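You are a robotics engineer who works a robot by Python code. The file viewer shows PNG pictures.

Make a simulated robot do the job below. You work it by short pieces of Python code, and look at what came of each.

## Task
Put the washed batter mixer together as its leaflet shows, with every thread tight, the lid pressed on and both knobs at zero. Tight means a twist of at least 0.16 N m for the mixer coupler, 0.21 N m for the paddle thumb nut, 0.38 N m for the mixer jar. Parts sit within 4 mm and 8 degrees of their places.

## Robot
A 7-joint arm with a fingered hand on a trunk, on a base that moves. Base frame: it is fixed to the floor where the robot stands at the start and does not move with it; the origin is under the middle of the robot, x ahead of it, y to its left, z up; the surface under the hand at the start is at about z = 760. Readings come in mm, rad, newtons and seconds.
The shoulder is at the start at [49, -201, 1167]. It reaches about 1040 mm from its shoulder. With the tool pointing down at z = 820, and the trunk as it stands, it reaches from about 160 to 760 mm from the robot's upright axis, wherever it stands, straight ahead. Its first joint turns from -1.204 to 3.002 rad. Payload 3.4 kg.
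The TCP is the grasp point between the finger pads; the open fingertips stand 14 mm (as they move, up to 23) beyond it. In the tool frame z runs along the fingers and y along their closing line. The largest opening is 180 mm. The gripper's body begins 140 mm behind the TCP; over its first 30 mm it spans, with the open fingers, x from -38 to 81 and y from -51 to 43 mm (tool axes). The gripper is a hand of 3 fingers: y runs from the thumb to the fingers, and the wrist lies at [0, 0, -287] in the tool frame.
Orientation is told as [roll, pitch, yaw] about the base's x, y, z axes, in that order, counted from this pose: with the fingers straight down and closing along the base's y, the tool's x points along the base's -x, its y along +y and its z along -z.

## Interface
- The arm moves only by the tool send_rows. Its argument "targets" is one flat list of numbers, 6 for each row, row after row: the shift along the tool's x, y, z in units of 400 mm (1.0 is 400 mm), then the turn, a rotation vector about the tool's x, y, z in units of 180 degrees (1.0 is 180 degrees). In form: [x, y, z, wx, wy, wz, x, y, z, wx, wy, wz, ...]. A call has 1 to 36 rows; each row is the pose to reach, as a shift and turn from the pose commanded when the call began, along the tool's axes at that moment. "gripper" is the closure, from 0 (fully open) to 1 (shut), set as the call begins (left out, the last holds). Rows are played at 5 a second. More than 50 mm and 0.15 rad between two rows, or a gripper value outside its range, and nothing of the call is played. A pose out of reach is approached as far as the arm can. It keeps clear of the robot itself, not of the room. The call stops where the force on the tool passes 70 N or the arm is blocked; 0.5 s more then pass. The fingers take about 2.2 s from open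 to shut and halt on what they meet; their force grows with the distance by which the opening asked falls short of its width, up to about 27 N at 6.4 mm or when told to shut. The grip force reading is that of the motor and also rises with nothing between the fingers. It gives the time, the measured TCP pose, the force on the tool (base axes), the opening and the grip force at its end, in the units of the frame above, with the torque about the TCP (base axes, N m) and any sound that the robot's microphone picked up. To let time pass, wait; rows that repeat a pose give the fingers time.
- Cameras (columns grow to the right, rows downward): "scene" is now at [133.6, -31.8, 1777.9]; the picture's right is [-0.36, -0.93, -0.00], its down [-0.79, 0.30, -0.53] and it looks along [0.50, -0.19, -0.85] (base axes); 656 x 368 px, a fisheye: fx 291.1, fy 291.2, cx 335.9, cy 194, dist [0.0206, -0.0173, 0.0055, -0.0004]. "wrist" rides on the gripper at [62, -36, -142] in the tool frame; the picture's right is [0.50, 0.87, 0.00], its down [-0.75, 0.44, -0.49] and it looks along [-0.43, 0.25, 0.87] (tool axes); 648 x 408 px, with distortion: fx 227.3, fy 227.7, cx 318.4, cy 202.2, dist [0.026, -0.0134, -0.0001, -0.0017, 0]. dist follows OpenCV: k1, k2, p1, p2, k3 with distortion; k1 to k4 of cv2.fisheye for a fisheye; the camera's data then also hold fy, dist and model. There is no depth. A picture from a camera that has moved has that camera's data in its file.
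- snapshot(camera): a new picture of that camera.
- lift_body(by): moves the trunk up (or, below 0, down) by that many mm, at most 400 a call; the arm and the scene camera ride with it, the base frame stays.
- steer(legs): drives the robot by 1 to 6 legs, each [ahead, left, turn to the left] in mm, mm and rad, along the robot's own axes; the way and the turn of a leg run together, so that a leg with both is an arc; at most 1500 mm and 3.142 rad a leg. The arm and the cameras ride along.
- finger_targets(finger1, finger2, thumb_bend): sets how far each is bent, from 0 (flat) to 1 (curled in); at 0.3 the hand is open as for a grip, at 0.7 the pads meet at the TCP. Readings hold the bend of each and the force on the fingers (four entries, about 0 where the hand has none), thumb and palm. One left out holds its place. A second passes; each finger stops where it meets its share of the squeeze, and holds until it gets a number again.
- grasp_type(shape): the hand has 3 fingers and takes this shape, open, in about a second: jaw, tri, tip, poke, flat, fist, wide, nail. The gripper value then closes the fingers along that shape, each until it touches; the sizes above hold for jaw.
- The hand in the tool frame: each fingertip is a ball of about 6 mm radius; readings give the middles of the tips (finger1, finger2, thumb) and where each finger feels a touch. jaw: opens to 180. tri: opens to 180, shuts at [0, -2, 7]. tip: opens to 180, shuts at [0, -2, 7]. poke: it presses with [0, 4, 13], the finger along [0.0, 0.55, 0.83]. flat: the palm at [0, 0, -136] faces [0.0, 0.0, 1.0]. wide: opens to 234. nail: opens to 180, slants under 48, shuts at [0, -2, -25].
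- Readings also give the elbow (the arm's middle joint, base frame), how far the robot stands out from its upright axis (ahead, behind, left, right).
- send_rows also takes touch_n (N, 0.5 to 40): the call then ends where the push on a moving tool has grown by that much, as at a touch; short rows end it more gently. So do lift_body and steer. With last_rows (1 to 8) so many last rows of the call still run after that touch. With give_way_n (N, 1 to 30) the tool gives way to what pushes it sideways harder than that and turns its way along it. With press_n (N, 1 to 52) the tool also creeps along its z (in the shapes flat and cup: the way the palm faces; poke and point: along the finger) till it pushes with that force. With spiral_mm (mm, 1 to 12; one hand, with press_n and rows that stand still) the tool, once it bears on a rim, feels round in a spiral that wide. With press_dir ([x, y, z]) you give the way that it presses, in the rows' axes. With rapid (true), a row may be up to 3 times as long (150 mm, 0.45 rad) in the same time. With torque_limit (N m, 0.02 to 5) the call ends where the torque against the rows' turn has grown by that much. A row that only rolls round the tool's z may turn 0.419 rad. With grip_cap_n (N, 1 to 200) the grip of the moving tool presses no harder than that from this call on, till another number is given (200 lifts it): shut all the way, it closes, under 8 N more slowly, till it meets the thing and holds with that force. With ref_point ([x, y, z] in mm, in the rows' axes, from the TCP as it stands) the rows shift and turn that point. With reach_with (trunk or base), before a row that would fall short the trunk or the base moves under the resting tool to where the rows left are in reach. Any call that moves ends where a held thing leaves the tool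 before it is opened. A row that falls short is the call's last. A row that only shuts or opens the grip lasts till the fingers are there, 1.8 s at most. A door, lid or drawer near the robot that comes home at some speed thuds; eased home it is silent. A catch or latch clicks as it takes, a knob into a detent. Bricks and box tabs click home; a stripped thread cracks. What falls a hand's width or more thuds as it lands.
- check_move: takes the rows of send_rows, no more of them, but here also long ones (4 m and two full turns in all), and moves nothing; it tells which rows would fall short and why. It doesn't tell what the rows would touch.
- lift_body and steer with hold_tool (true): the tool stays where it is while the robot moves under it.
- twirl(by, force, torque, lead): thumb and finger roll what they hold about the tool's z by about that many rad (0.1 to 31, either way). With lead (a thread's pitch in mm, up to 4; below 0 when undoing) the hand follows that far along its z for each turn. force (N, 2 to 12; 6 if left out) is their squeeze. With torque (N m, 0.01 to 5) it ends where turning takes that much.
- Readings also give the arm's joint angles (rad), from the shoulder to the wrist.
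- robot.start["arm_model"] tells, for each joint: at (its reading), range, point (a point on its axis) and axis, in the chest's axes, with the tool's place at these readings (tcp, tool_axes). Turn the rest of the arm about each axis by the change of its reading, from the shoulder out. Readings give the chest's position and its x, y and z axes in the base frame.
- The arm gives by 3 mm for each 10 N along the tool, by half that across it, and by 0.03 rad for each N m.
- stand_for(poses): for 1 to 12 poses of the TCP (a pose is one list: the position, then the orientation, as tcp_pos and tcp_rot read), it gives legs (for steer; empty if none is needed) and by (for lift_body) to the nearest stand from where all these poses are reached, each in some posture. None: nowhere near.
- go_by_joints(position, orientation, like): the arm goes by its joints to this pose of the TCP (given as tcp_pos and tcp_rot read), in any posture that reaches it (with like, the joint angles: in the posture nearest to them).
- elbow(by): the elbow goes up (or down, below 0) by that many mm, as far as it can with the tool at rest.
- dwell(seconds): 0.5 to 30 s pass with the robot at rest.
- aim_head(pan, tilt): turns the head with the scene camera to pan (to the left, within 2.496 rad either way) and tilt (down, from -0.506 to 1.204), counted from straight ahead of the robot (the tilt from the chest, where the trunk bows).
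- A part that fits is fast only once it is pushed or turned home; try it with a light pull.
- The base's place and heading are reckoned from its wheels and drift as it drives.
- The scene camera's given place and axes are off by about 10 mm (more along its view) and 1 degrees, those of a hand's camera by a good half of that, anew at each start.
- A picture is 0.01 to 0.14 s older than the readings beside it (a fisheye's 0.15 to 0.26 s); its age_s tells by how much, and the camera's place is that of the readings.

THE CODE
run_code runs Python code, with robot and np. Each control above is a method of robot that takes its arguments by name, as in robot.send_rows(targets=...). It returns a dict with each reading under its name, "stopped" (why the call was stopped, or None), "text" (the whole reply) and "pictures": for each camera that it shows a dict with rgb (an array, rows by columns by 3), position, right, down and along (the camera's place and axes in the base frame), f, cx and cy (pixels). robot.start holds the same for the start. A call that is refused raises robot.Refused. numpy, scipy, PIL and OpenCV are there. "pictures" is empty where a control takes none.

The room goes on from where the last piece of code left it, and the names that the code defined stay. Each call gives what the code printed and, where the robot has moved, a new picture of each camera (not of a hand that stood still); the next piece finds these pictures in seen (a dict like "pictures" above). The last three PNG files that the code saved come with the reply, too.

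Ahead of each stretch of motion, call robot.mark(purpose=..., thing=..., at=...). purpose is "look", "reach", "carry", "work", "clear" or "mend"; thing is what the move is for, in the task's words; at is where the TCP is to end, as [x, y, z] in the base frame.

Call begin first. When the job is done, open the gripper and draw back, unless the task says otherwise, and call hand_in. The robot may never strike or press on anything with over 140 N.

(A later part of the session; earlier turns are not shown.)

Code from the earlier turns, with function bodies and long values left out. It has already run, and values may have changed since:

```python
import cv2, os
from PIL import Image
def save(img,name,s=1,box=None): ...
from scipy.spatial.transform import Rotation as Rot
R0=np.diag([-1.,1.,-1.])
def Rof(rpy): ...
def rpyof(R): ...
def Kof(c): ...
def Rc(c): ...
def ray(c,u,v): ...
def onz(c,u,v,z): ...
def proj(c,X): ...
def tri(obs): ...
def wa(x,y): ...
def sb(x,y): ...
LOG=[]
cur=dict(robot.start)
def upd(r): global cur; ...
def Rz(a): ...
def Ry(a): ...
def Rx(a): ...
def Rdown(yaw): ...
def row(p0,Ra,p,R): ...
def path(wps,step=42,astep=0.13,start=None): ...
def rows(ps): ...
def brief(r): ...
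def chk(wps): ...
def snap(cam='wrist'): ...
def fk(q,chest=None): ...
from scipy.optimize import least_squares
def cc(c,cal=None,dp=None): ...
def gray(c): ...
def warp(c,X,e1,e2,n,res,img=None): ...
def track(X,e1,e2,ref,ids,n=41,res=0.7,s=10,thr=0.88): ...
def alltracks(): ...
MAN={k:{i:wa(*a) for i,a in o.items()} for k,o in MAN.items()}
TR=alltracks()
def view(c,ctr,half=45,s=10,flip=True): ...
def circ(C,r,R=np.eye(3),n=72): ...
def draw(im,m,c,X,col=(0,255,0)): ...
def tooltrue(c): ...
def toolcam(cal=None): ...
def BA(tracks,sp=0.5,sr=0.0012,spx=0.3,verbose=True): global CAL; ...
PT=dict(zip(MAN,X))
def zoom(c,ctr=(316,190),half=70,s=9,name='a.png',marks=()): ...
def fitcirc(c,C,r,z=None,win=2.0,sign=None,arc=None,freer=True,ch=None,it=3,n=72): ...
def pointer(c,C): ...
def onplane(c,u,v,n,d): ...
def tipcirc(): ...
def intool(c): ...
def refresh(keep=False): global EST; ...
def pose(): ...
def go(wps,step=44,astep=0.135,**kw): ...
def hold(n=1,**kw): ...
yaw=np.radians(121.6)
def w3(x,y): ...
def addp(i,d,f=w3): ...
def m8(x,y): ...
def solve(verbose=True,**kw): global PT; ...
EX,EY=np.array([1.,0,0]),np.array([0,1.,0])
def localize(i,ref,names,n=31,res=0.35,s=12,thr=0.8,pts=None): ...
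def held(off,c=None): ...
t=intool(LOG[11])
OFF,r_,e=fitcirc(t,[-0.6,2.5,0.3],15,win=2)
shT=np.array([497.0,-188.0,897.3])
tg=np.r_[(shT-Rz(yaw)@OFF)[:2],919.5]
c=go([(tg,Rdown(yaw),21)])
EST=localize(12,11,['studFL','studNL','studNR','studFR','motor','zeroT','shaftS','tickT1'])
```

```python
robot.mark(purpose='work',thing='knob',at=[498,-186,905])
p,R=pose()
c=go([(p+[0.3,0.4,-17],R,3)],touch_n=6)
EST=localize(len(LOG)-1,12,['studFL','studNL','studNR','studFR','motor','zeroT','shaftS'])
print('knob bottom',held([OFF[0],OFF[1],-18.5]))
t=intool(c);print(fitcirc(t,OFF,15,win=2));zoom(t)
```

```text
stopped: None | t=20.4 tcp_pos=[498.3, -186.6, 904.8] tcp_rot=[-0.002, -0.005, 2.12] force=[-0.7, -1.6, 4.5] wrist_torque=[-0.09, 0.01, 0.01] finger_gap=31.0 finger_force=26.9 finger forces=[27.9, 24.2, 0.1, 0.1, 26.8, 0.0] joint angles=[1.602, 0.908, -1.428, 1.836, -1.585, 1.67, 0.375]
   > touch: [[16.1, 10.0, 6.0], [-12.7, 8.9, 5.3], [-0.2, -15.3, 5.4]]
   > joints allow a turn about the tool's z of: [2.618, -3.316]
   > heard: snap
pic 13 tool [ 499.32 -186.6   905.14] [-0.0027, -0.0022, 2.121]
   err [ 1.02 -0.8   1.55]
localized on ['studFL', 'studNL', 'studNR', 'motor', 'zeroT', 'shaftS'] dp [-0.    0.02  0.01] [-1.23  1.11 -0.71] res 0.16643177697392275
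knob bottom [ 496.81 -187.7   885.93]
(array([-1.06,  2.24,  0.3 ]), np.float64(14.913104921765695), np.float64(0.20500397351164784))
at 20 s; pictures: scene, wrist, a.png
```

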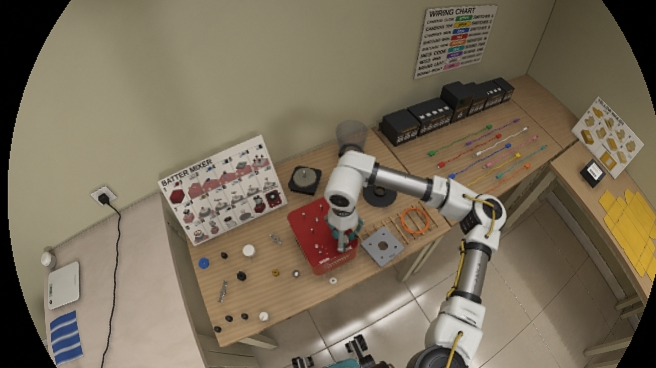

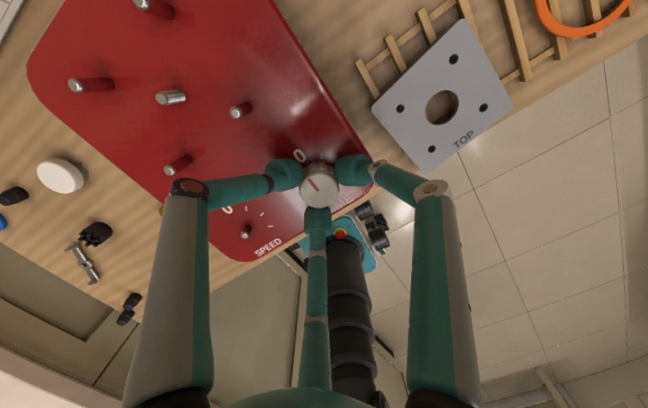

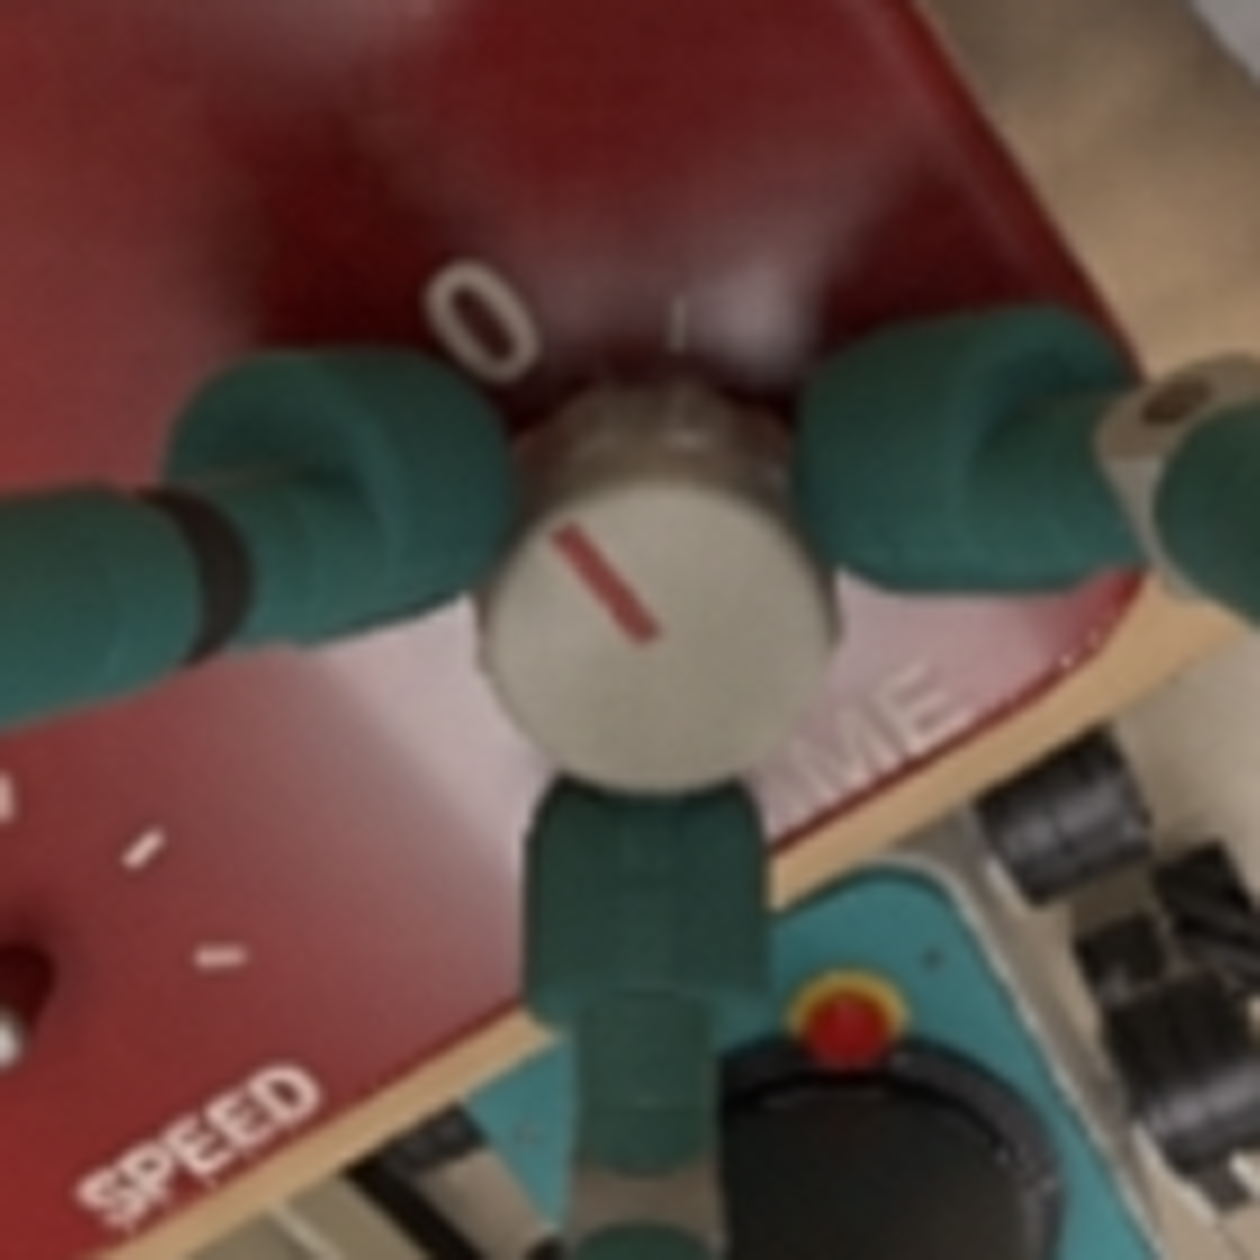

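```python
C=onz(cc(LOG[8]),490,236,780.6);KA,r_,e=fitcirc(LOG[8],C,15,sign=-1);print(KA,r_,e,pointer(LOG[8],KA))
print(fitcirc(LOG[0],KA,15,sign=-1,win=3))
p,R=pose()
robot.mark(purpose='clear',thing='knob',at=list(p+[0,0,35]))
hold(1,gripper=0.71)
robot.mark(purpose='reach',thing='second knob',at=[KA[0],KA[1],779.5])
p,R=pose()
c=go([(p+[0,0,38],R),([420,10,940],Rdown(2.25)),([KA[0]+5,KA[1]-15,870],Rdown(2.3)),([KA[0],KA[1],815],Rdown(2.3),30)])
C,r_,e=fitcirc(c,KA,15,sign=-1,win=3);print(C,r_,e,pointer(c,C))
zoom(c,(316,170),marks=[circ(C,r_)])
```

```text
[372.69 146.77 780.6 ] 14.793628724519166 0.10560760272204284 (np.float64(133.97868914839796), np.float64(126.52079599743229))
(array([373.91, 145.01, 780.6 ]), np.float64(14.873965015052482), np.float64(0.14936810320678343))
stopped: None | t=22.7 tcp_pos=[498.5, -186.5, 904.7] tcp_rot=[-0.002, -0.005, 2.12] force=[0.1, 0.2, -0.3] wrist_torque=[0.01, 0.0, -0.01] finger_gap=52.9 finger_force=0.0 finger forces=[0.0, 0.0, 0.1, 0.1, 0.1, 0.0] joint angles=[1.602, 0.909, -1.428, 1.838, -1.585, 1.67, 0.375]
   > mean force: [-0.64, -0.51, 0.82]
   > joints allow a turn about the tool's z of: [2.618, -3.316]
pic 14 tool [ 499.46 -186.54  905.04] [-0.0032, -0.0025, 2.1212]
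stopped: None | t=25.6 tcp_pos=[372.2, 148.5, 814.7] tcp_rot=[0.0, -0.006, 2.298] force=[-0.3, 0.0, 1.0] wrist_torque=[0.0, 0.0, 0.0] finger_gap=52.9 finger_force=0.0 finger forces=[0.1, 0.0, 0.0, 0.0, 0.0, 0.1] joint angles=[1.513, 0.087, -1.593, 1.728, -1.723, 1.557, 0.918]
   > joints allow a turn about the tool's z of: [2.269, -3.84]
pic 15 tool [372.39 148.58 816.06] [-0.0009, -0.0031, 2.2959]
   err [-0.3   1.8   1.06]
[374.24 144.54 780.6 ] 14.826614658077787 0.1472179344753643 (np.float64(135.05550819387787), np.float64(135.5344694112444))
at 26 s; pictures: scene, wrist, a.png
```

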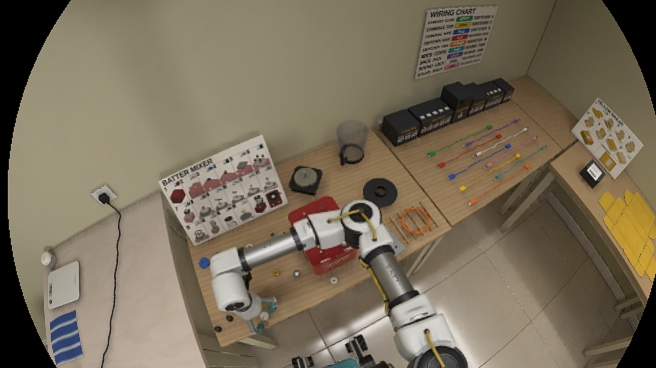

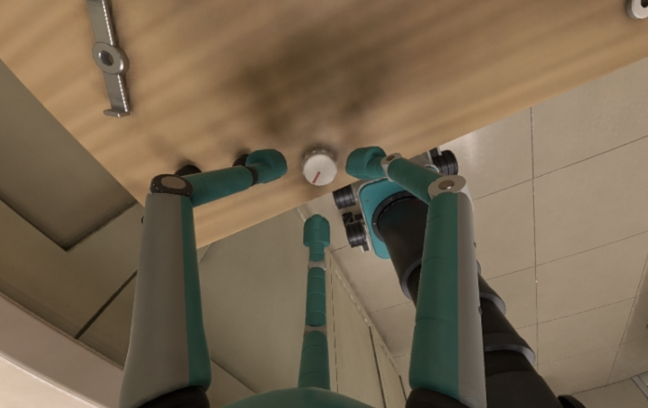

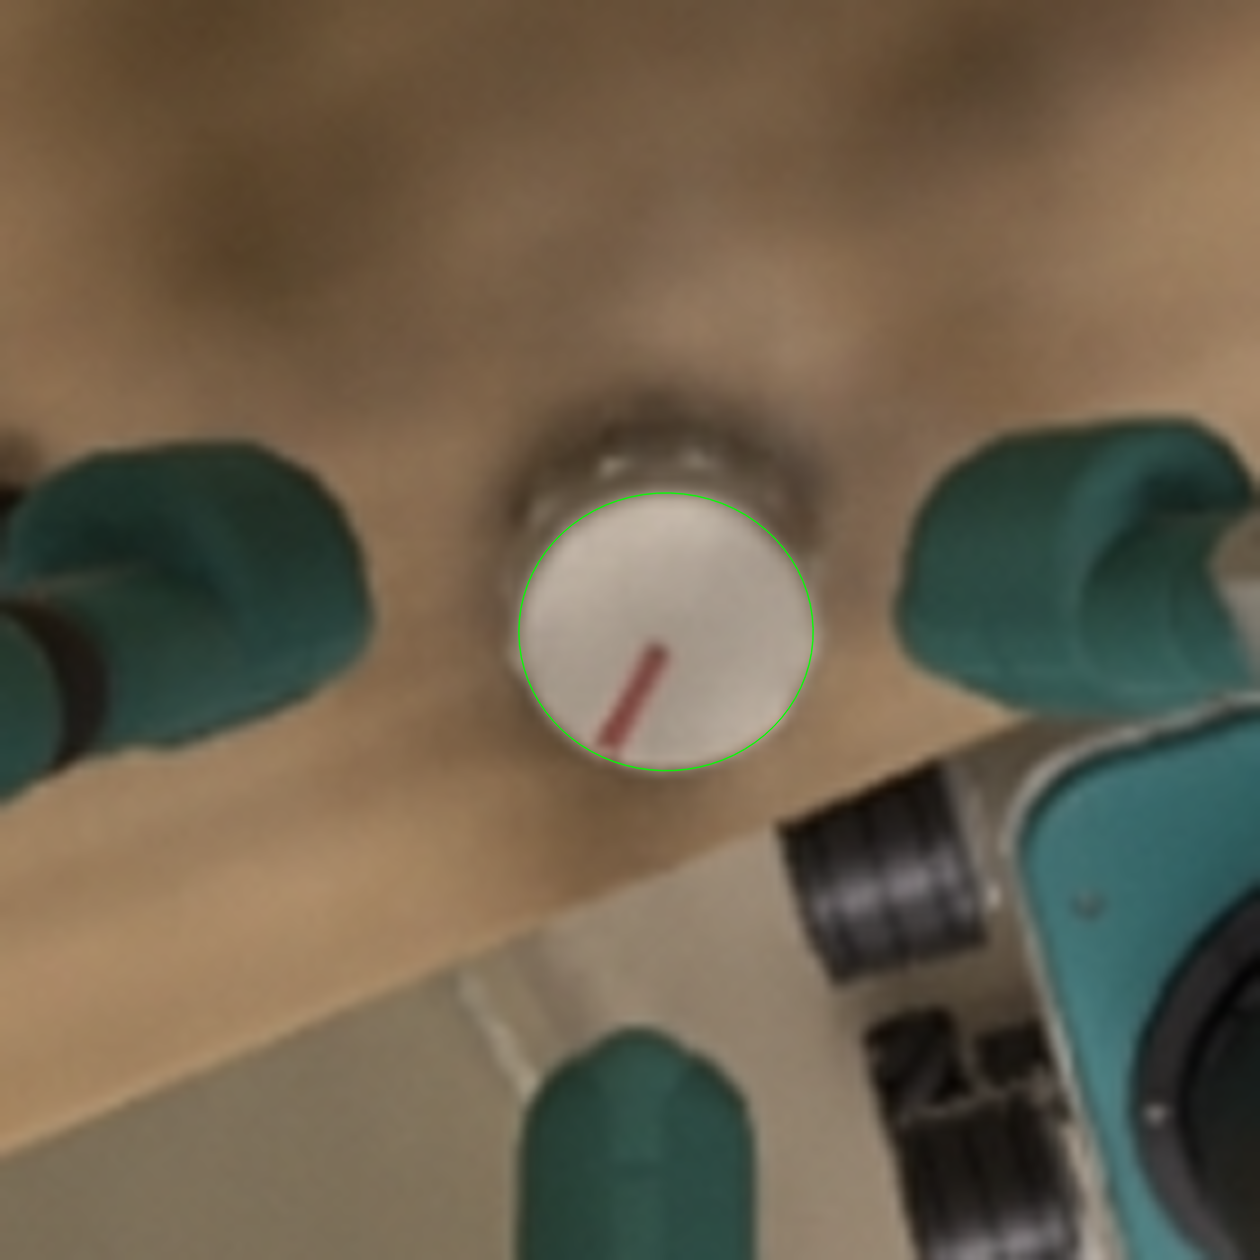

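```python
KA=C.copy()
c=go([([KA[0],KA[1],779.5],Rdown(2.3),19)])
t=intool(c);C,r_,e=fitcirc(t,[0,0,780.6-EST[0][2]],15,sign=-1,win=3.5);print(C,r_,e)
assert e<0.3 and abs(r_-15)<0.6
c=hold(1,gripper=1.0);tipcirc()
t=intool(c);OFF,r_,e=fitcirc(t,[0,0,780.6-EST[0][2]],15,sign=-1,win=2.5);print(OFF,r_,e,pointer(t,OFF));zoom(t,marks=[circ(OFF,r_)])
```

```text
stopped: None | t=26.4 tcp_pos=[373.0, 144.1, 776.1] tcp_rot=[0.006, -0.003, 2.307] force=[0.6, -0.4, -0.1] wrist_torque=[0.01, 0.01, 0.03] finger_gap=52.9 finger_force=0.1 finger forces=[0.0, 0.0, 0.0, 0.0, 0.1, 0.1] joint angles=[1.464, 0.096, -1.641, 1.707, -1.775, 1.515, 0.892]
   > joints allow a turn about the tool's z of: [2.269, -3.84]
pic 16 tool [373.19 143.27 776.44] [0.0069, -0.0031, 2.3041]
   err [-1.06 -1.27 -3.06]
[ 0.2  -1.35  4.16] 14.747396410366918 0.15424925619123114
stopped: None | t=27.8 tcp_pos=[373.2, 144.1, 776.1] tcp_rot=[0.004, -0.004, 2.306] force=[-1.6, -0.1, 0.2] wrist_torque=[-0.02, -0.01, 0.04] finger_gap=30.3 finger_force=26.9 finger forces=[23.7, 24.9, 0.0, 0.0, 25.9, 0.1] joint angles=[1.464, 0.096, -1.641, 1.709, -1.775, 1.513, 0.892]
   > mean force: [0.25, 0.24, -0.05]
   > touch: [[13.4, 8.7, 7.1], [-14.5, 9.5, 7.1], [0.0, -15.7, 6.3]]
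   > joints allow a turn about the tool's z of: [2.269, -3.84]
pic 17 tool [373.37 143.31 776.46] [0.0057, -0.0024, 2.3041]
tips [[16.7, 10.5, 6.7], [-18.3, 12.1, 6.2], [0.6, -17.2, 6.9]] centre [-1.21  2.38] r 19.662896983294697
[0.93 2.39 4.14] 14.747369462182952 0.1468388201677927 (np.float64(3.290830913639118), np.float64(6.251198990567117))
at 28 s; pictures: scene, wrist, a.png
```

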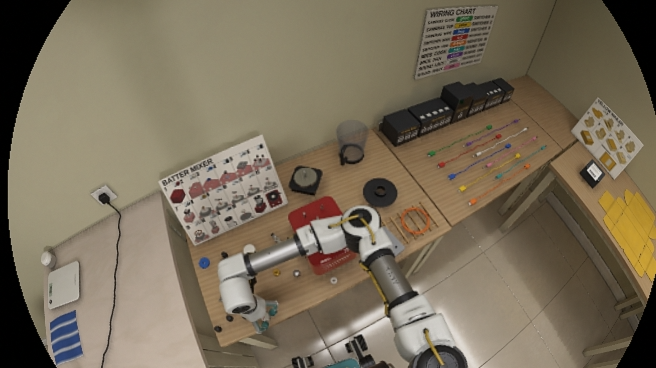

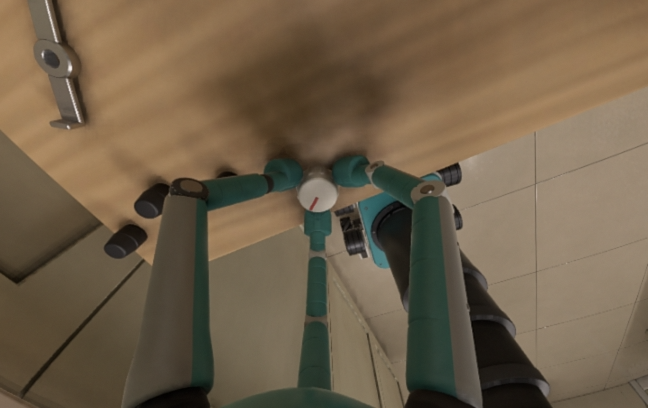

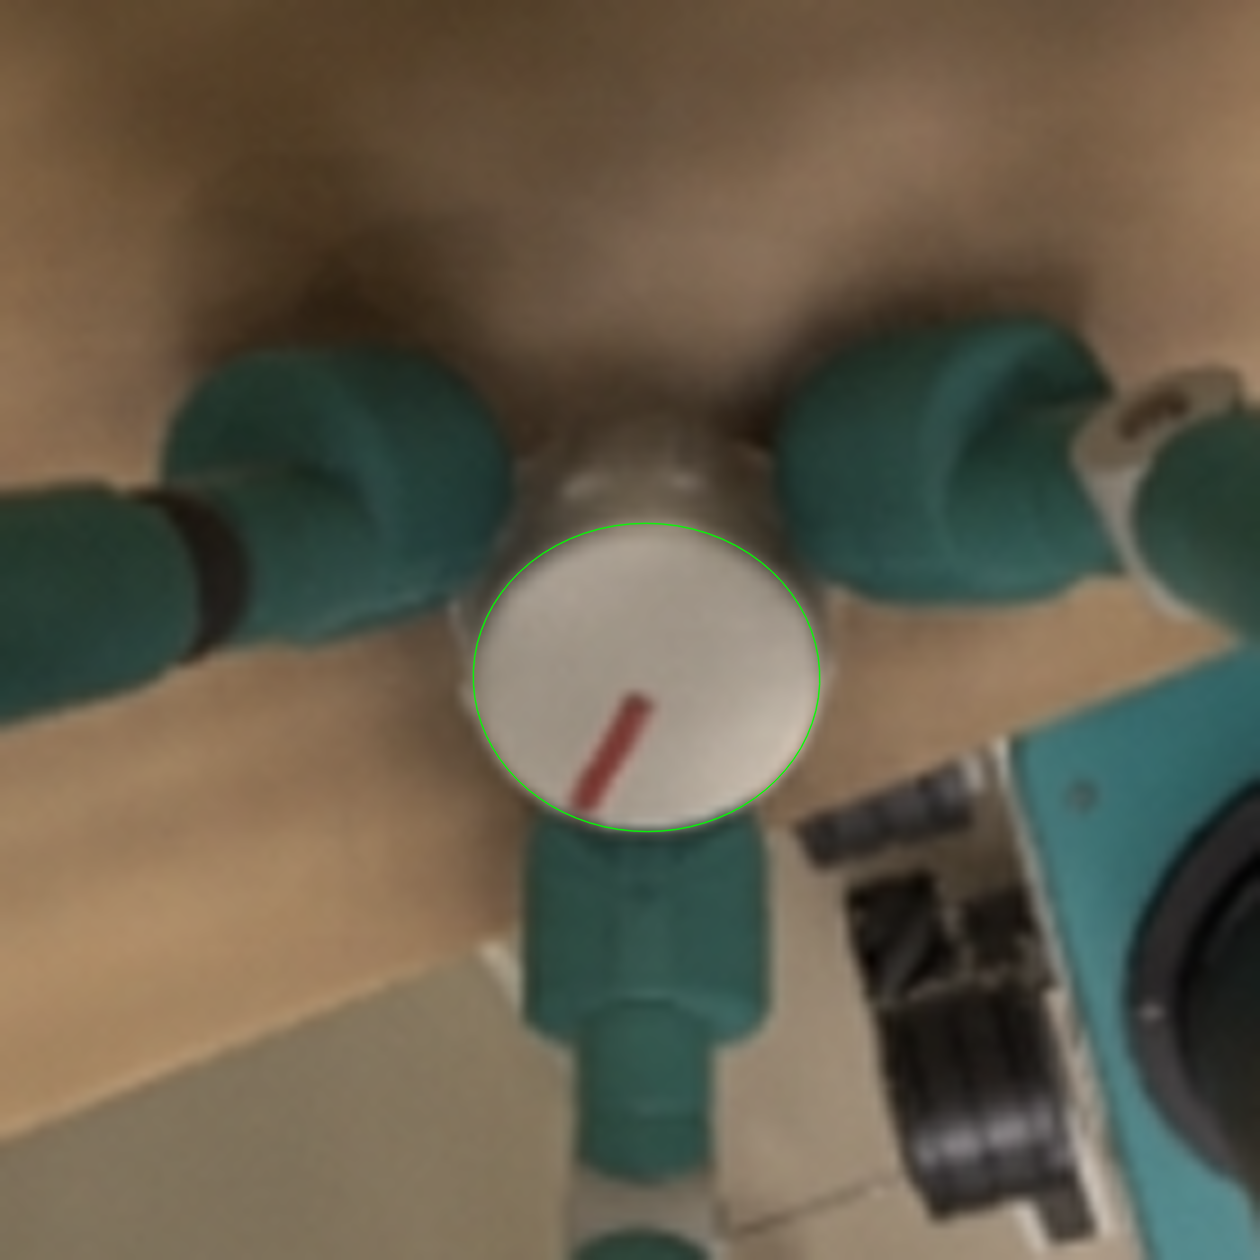

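```python
CMD=(EST[0]+[0.3,0.3,1.0],Rot.from_matrix([EST[1],Rdown(2.302)]).mean().as_matrix())
def pose(): return CMD[0].copy(),CMD[1].copy()
def blend(g):
    global CMD
    p,R=CMD;CMD=(p+g*(EST[0]-p),R@Rot.from_rotvec(g*Rot.from_matrix(R.T@EST[1]).as_rotvec()).as_matrix())
def go(wps,step=44,astep=0.135,**kw):
    global CMD
    ps=path(wps,step,astep)
    assert len(ps)<=36,len(ps)
    r=upd(robot.send_rows(targets=rows(ps),**kw)); brief(r); c=refresh(); print('   err',EST[0]-ps[-1][0])
    CMD=ps[-1]
    blend(1.0 if (r['stopped'] or any(k in kw for k in('press_n','give_way_n')) or np.linalg.norm(EST[0]-CMD[0])>4) else 0.35)
    return c
def hold(n=1,**kw):
    r=upd(robot.send_rows(targets=[0.]*6*n,**kw));brief(r);c=refresh()
    if r['stopped'] or 'press_n' in kw: blend(1.0)
    return c
def loc(ref,names,g=0.4,**kw):
    global EST,CMD
    old=EST;EST=localize(len(LOG)-1,ref,names,**kw)
    CMD=(CMD[0]+g*(EST[0]-old[0]),CMD[1]);return EST
yaw=np.radians(4.1);shS=np.array([486.1,-104.6,896.7])
tg=np.r_[(shS-Rz(yaw)@OFF)[:2],918]
robot.mark(purpose='carry',thing='second knob',at=[tg[0],tg[1],901])
c=go([([378,135,850],Rdown(1.95)),([430,20,945],Rdown(0.9)),(tg+[0,0,25],Rdown(yaw)),(tg,Rdown(yaw),13)])
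loc(5,['studFL','studNL','studNR','studFR','motor','zeroT','zeroS','tickT1'])
print('knob bottom',held([OFF[0],OFF[1],-14.5]),shS)
t=intool(c);print(fitcirc(t,OFF,15,win=2),pointer(t,OFF))
```

```text
stopped: None | t=32.3 tcp_pos=[485.0, -107.8, 916.4] tcp_rot=[0.001, -0.004, 0.073] force=[0.2, -0.8, -0.4] wrist_torque=[-0.02, -0.01, 0.03] finger_gap=30.5 finger_force=27.2 finger forces=[23.6, 26.7, 0.0, 0.0, 26.9, 0.0] joint angles=[1.592, 0.728, -1.384, 1.848, -1.593, 1.719, 2.611]
   > touch: [[14.1, 8.8, 7.6], [-15.3, 9.0, 7.6], [0.2, -14.3, 5.4]]
   > joints allow a turn about the tool's z of: [0.349, -5.585]
pic 18 tool [ 483.61 -106.23  916.89] [-0.0003, -0.0048, 0.0753]
   err [-1.73  0.82 -1.11]
localized on ['studFL', 'studNL', 'motor', 'zeroT'] dp [ 0.   -0.01 -0.02] [ 0.88 -0.83  0.67] res 0.7308528713082865
knob bottom [ 485.31 -104.6   903.06] [ 486.1 -104.6  896.7]
(array([0.5 , 1.76, 4.14]), np.float64(15.52103199701186), np.float64(0.264363810722928)) (np.float64(1.9224718452389653), np.float64(4.502149961140885))
at 32 s; pictures: scene, wrist
```

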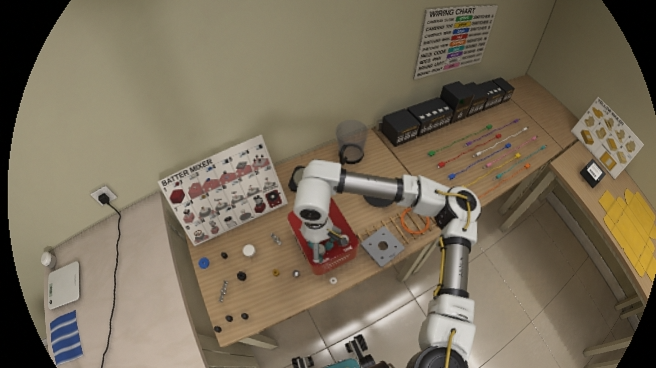

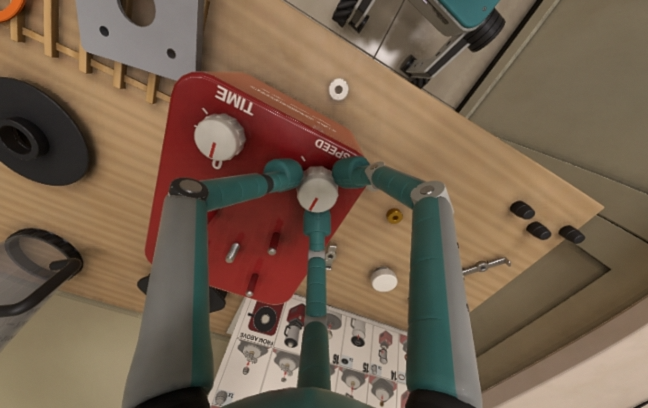

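```python
k=cc(LOG[5]);PT['tTIME']=onz(k,*m8(590,1470),886.3);PT['tSPEED']=onz(k,*m8(175,990),886.3);PT['tS']=onz(k,*m8(140,950),886.3);PT['tickS3']=onz(k,*m8(359,986),886.3)
EST=localize(18,5,['studFL','studNL','motor','tTIME','tSPEED','tS','washer','brass','tickS3'],n=41,res=0.45)
d=shS-held([OFF[0],OFF[1],-14.5]);print(d)
assert np.hypot(*d[:2])<1.6
robot.mark(purpose='work',thing='second knob',at=[485,-107,900])
p,R=pose()
c=go([(p+[0.6*d[0],0.6*d[1],-3],R),(p+[0.6*d[0],0.6*d[1],-19.5],R,3)],touch_n=6)
print('knob bottom',held([OFF[0],OFF[1],-14.5]))
t=intool(c);zoom(t)
```

```text
localized on ['studNL', 'motor', 'tTIME', 'washer', 'brass'] dp [ 0.07  0.03 -0.03] [ 1.11 -0.74  0.5 ] res 1.5104461557121738
[ 0.57 -0.11 -6.2 ]
stopped: None | t=33.9 tcp_pos=[485.9, -107.5, 900.5] tcp_rot=[0.001, -0.006, 0.075] force=[-0.1, 1.5, 4.6] wrist_torque=[0.09, -0.06, -0.03] finger_gap=30.5 finger_force=26.7 finger forces=[25.3, 28.5, 0.0, 0.0, 27.0, 0.0] joint angles=[1.578, 0.731, -1.414, 1.848, -1.613, 1.684, 2.604]
   > touch: [[14.1, 8.8, 6.4], [-15.7, 9.4, 7.2], [0.0, -15.9, 5.8]]
   > joints allow a turn about the tool's z of: [0.349, -5.585]
   > heard: snap
pic 19 tool [ 485.92 -107.01  900.36] [0.0002, -0.004, 0.0746]
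   err [0.49 0.15 1.98]
knob bottom [ 486.73 -104.55  885.86]
at 34 s; pictures: scene, wrist, a.png
```

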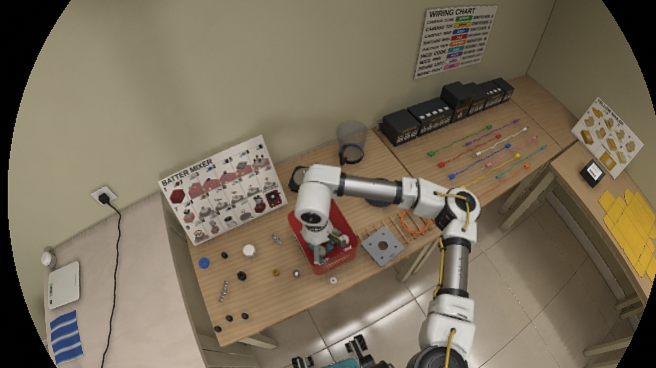

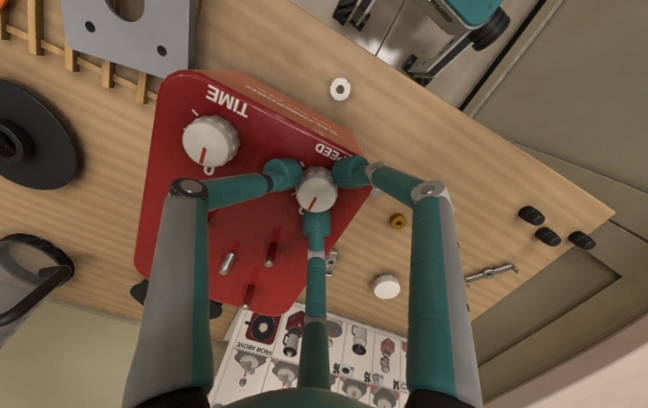

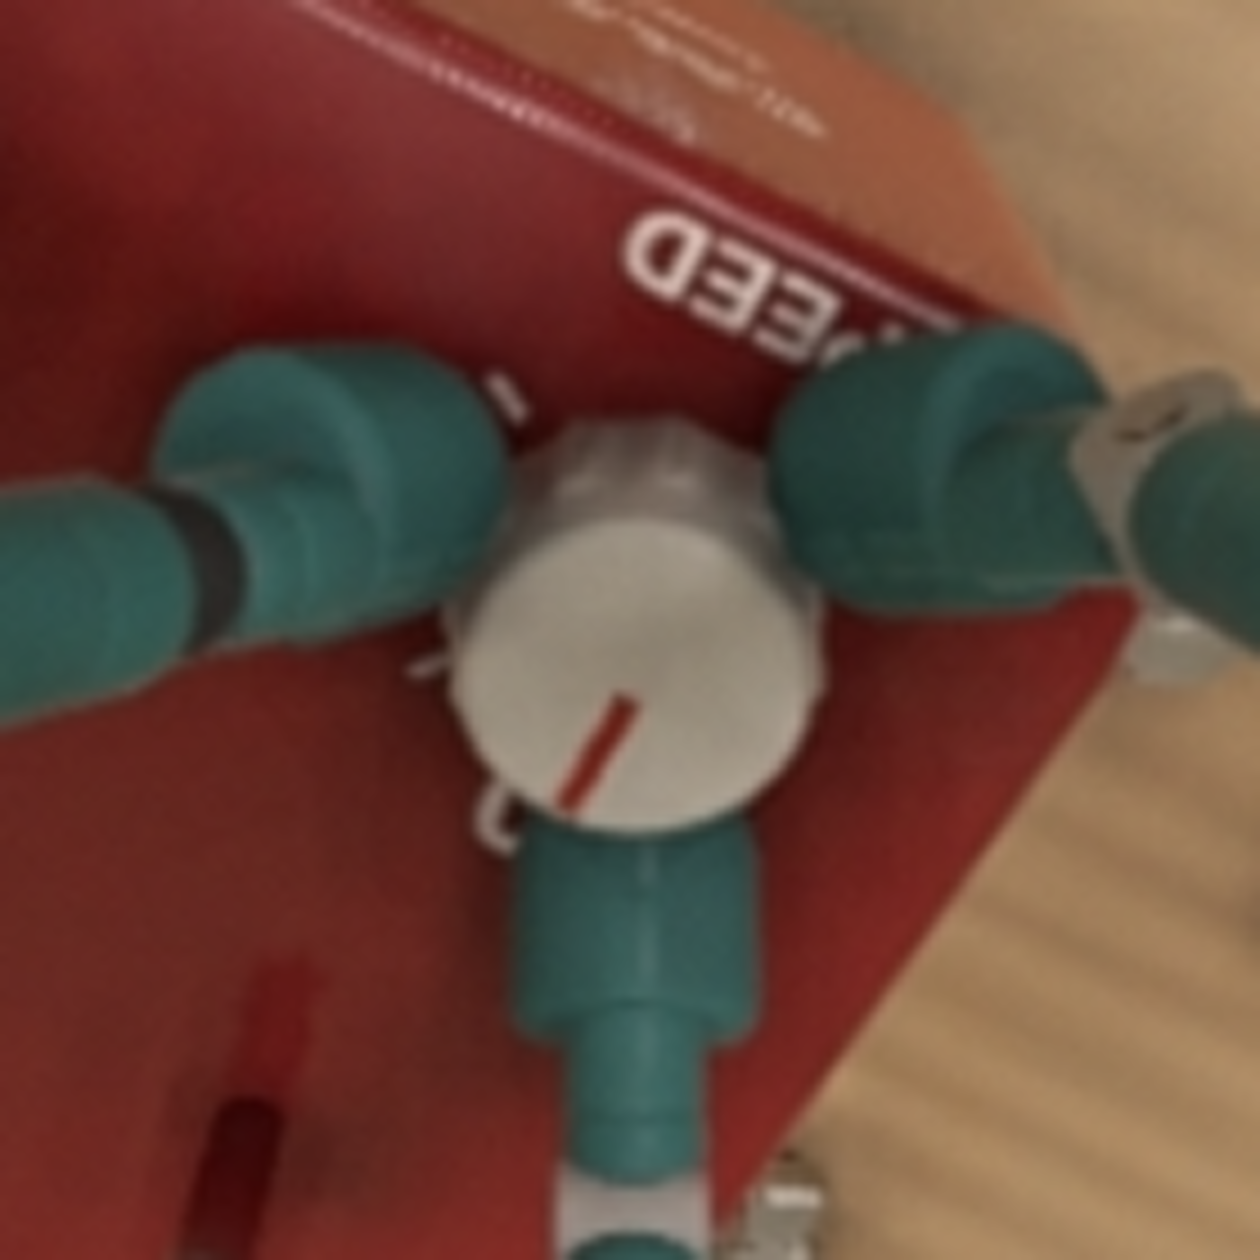

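```python
def tz(name,obs):
    X,e=tri([(cc(LOG[i]),*uv) for i,uv in obs.items()]);print(name,X,e);return X
JB=tz('jarbase shaft top',{2:wa(1862,906),4:wa(1512,849),5:wa(1402,512)})
tz('jarbase shaft foot',{2:wa(1805,962),4:wa(1468,918),5:wa(1370,552)})
for i,a in [(0,(1745,600)),(5,(1760,790))]: print('jar',onz(cc(LOG[i]),*wa(*a),775))
print('lid',tz('lid',{0:wa(1808,872),5:wa(1645,1150)}))
print('ring',onz(cc(LOG[0]),*wa(1895,1180),780))
poses=[[640,327,775,0,0,1.5],[835,-135,800,0,0,1.5],[915,-380,900,0,0,1.5],[540,-465,790,0,0,1.5],[601,-133,1150,0,0,1.5],[375,322,780,0,0,1.5],[419,-120,775,0,0,1.5]]
for q in poses: print(q,robot.stand_for(poses=[q])['text'])
print(robot.stand_for(poses=poses)['text'])
chk([([640,327,850],Rdown(1.0)),([640,327,775],Rdown(1.0))])
```

```text
jarbase shaft top [ 847.04 -156.73  852.96] [array([-0.2,  0.9]), array([ 0.5, -0.2]), array([ 0.2, -0.4])]
jarbase shaft foot [ 847.76 -157.62  814.24] [array([-0. , -0.1]), array([-0. ,  0.1]), array([-0.,  0.])]
jar [ 924.46 -389.26  775.  ]
jar [ 913.37 -395.28  775.  ]
lid [ 685.67 -414.91  798.6 ] [array([0.1, 0.1]), array([-0. , -0.2])]
lid [ 685.67 -414.91  798.6 ]
ring [ 531.62 -485.07  780.  ]
[640, 327, 775, 0, 0, 1.5] legs: [[75.0, 75.0, 0.0], [0.0, 0.0, 0.262]]
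by: -100.0
[835, -135, 800, 0, 0, 1.5] legs: [[150.0, 0.0, 0.0]]
by: -100.0
[915, -380, 900, 0, 0, 1.5] legs: [[225.0, -75.0, 0.0]]
by: -200.0
[540, -465, 790, 0, 0, 1.5] legs: []
by: 0.0
[601, -133, 1150, 0, 0, 1.5] legs: []
by: 100.0
[375, 322, 780, 0, 0, 1.5] legs: []
by: -100.0
[419, -120, 775, 0, 0, 1.5] legs: []
by: 0.0
legs: [[225.0, -75.0, 0.0], [0.0, 0.0, 0.524]]
by: 100.0
would fall short: row 5, 6 (row 5: joint 2 at its end (1 is at the shoulder); short by 75.0 mm and 0.14 rad; no clear posture reaches the last pose from here; it does with the base 100.0 mm ahead and 0.0 to the left and the trunk moved by -150.0; it does with the tool turned by [0.436, -0.279, 0.0] rad about the base axes; with reach_with the robot looks for a place from which the rows are in reach)
fingertips at the last pose, as now bent (base frame): [[624.0, 319.0, 768.0], [641.0, 348.0, 767.0], [657.0, 317.0, 768.0]]
at 34 s; pictures: scene, wrist
```

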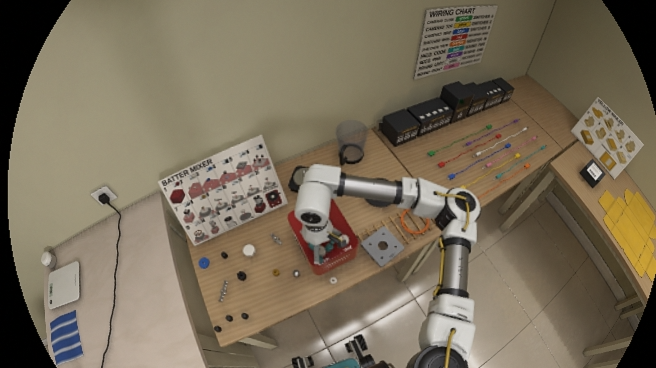

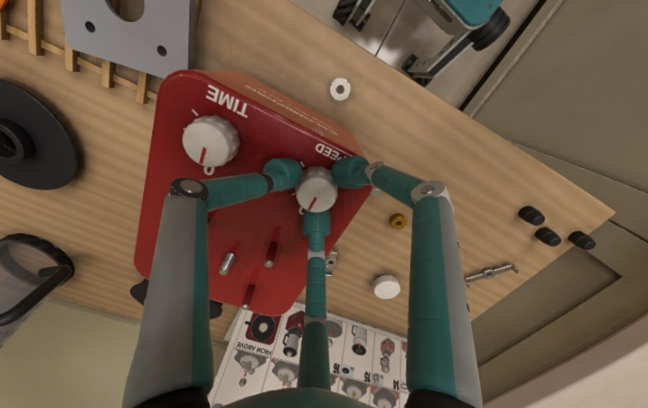

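```python
def topview(c,ctr,z,size,res):
    im,_=warp(cc(c),np.array([ctr[0],ctr[1],z],float),-EY,-EX,int(size/res),res,c['rgb']);im=im.copy();n=im.shape[0]
    st=100 if size>500 else (50 if size>200 else 10)
    for v in np.arange(-2000,2000,st):
        col=int(round((n-1)/2-(v-ctr[1])/res));rw=int(round((n-1)/2-(v-ctr[0])/res))
        if 0<=col<n: cv2.line(im,(col,0),(col,12),(255,255,0),1);cv2.putText(im,str(v),(col+2,24),0,0.4,(255,255,0),1)
        if 0<=rw<n: cv2.line(im,(0,rw),(12,rw),(255,255,0),1);cv2.putText(im,str(v),(14,rw+4),0,0.4,(255,255,0),1)
        for u in np.arange(-2000,2000,st):
            r2=int(round((n-1)/2-(u-ctr[0])/res))
            if 0<=col<n and 0<=r2<n: cv2.circle(im,(col,r2),1,(0,255,0),-1)
    return im
Image.fromarray(np.hstack([topview(LOG[0],(200,-50),30,1300,1.5),topview(LOG[12],(200,-50),30,1300,1.5)])).save('a.png')
Image.fromarray(np.hstack([topview(LOG[3],(300,-50),0,1500,1.7),topview(LOG[3],(550,-50),762,1100,1.7*1100/1500)])).save('b.png')
cs=[cc(LOG[i]) for i in (0,5,6)]
for z in (800,850,900):
    print(z,[onz(cs[0],*wa(*a),z) for a in [(895,160),(460,690),(50,1224)]],[onz(cs[1],*wa(*a),z) for a in [(0,445),(440,225),(815,35)]])
```

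```text
800 [array([1089.62,  570.24,  800.  ]), array([331.75, 453.2 , 800.  ]), array([ -4.73, 400.61, 800.  ])] [array([180.87, 548.69, 800.  ]), array([525.86, 595.02, 800.  ]), array([987.72, 685.08, 800.  ])]
850 [array([1012.03,  511.47,  850.  ]), array([334.06, 406.77, 850.  ]), array([ 33.05, 359.72, 850.  ])] [array([224.68, 449.4 , 850.  ]), array([523.16, 489.49, 850.  ]), array([922.77, 567.42, 850.  ])]
900 [array([934.44, 452.69, 900.  ]), array([336.36, 360.34, 900.  ]), array([ 70.84, 318.83, 900.  ])] [array([268.48, 350.12, 900.  ]), array([520.47, 383.97, 900.  ]), array([857.82, 449.75, 900.  ])]
at 34 s; pictures: a.png, b.png
```

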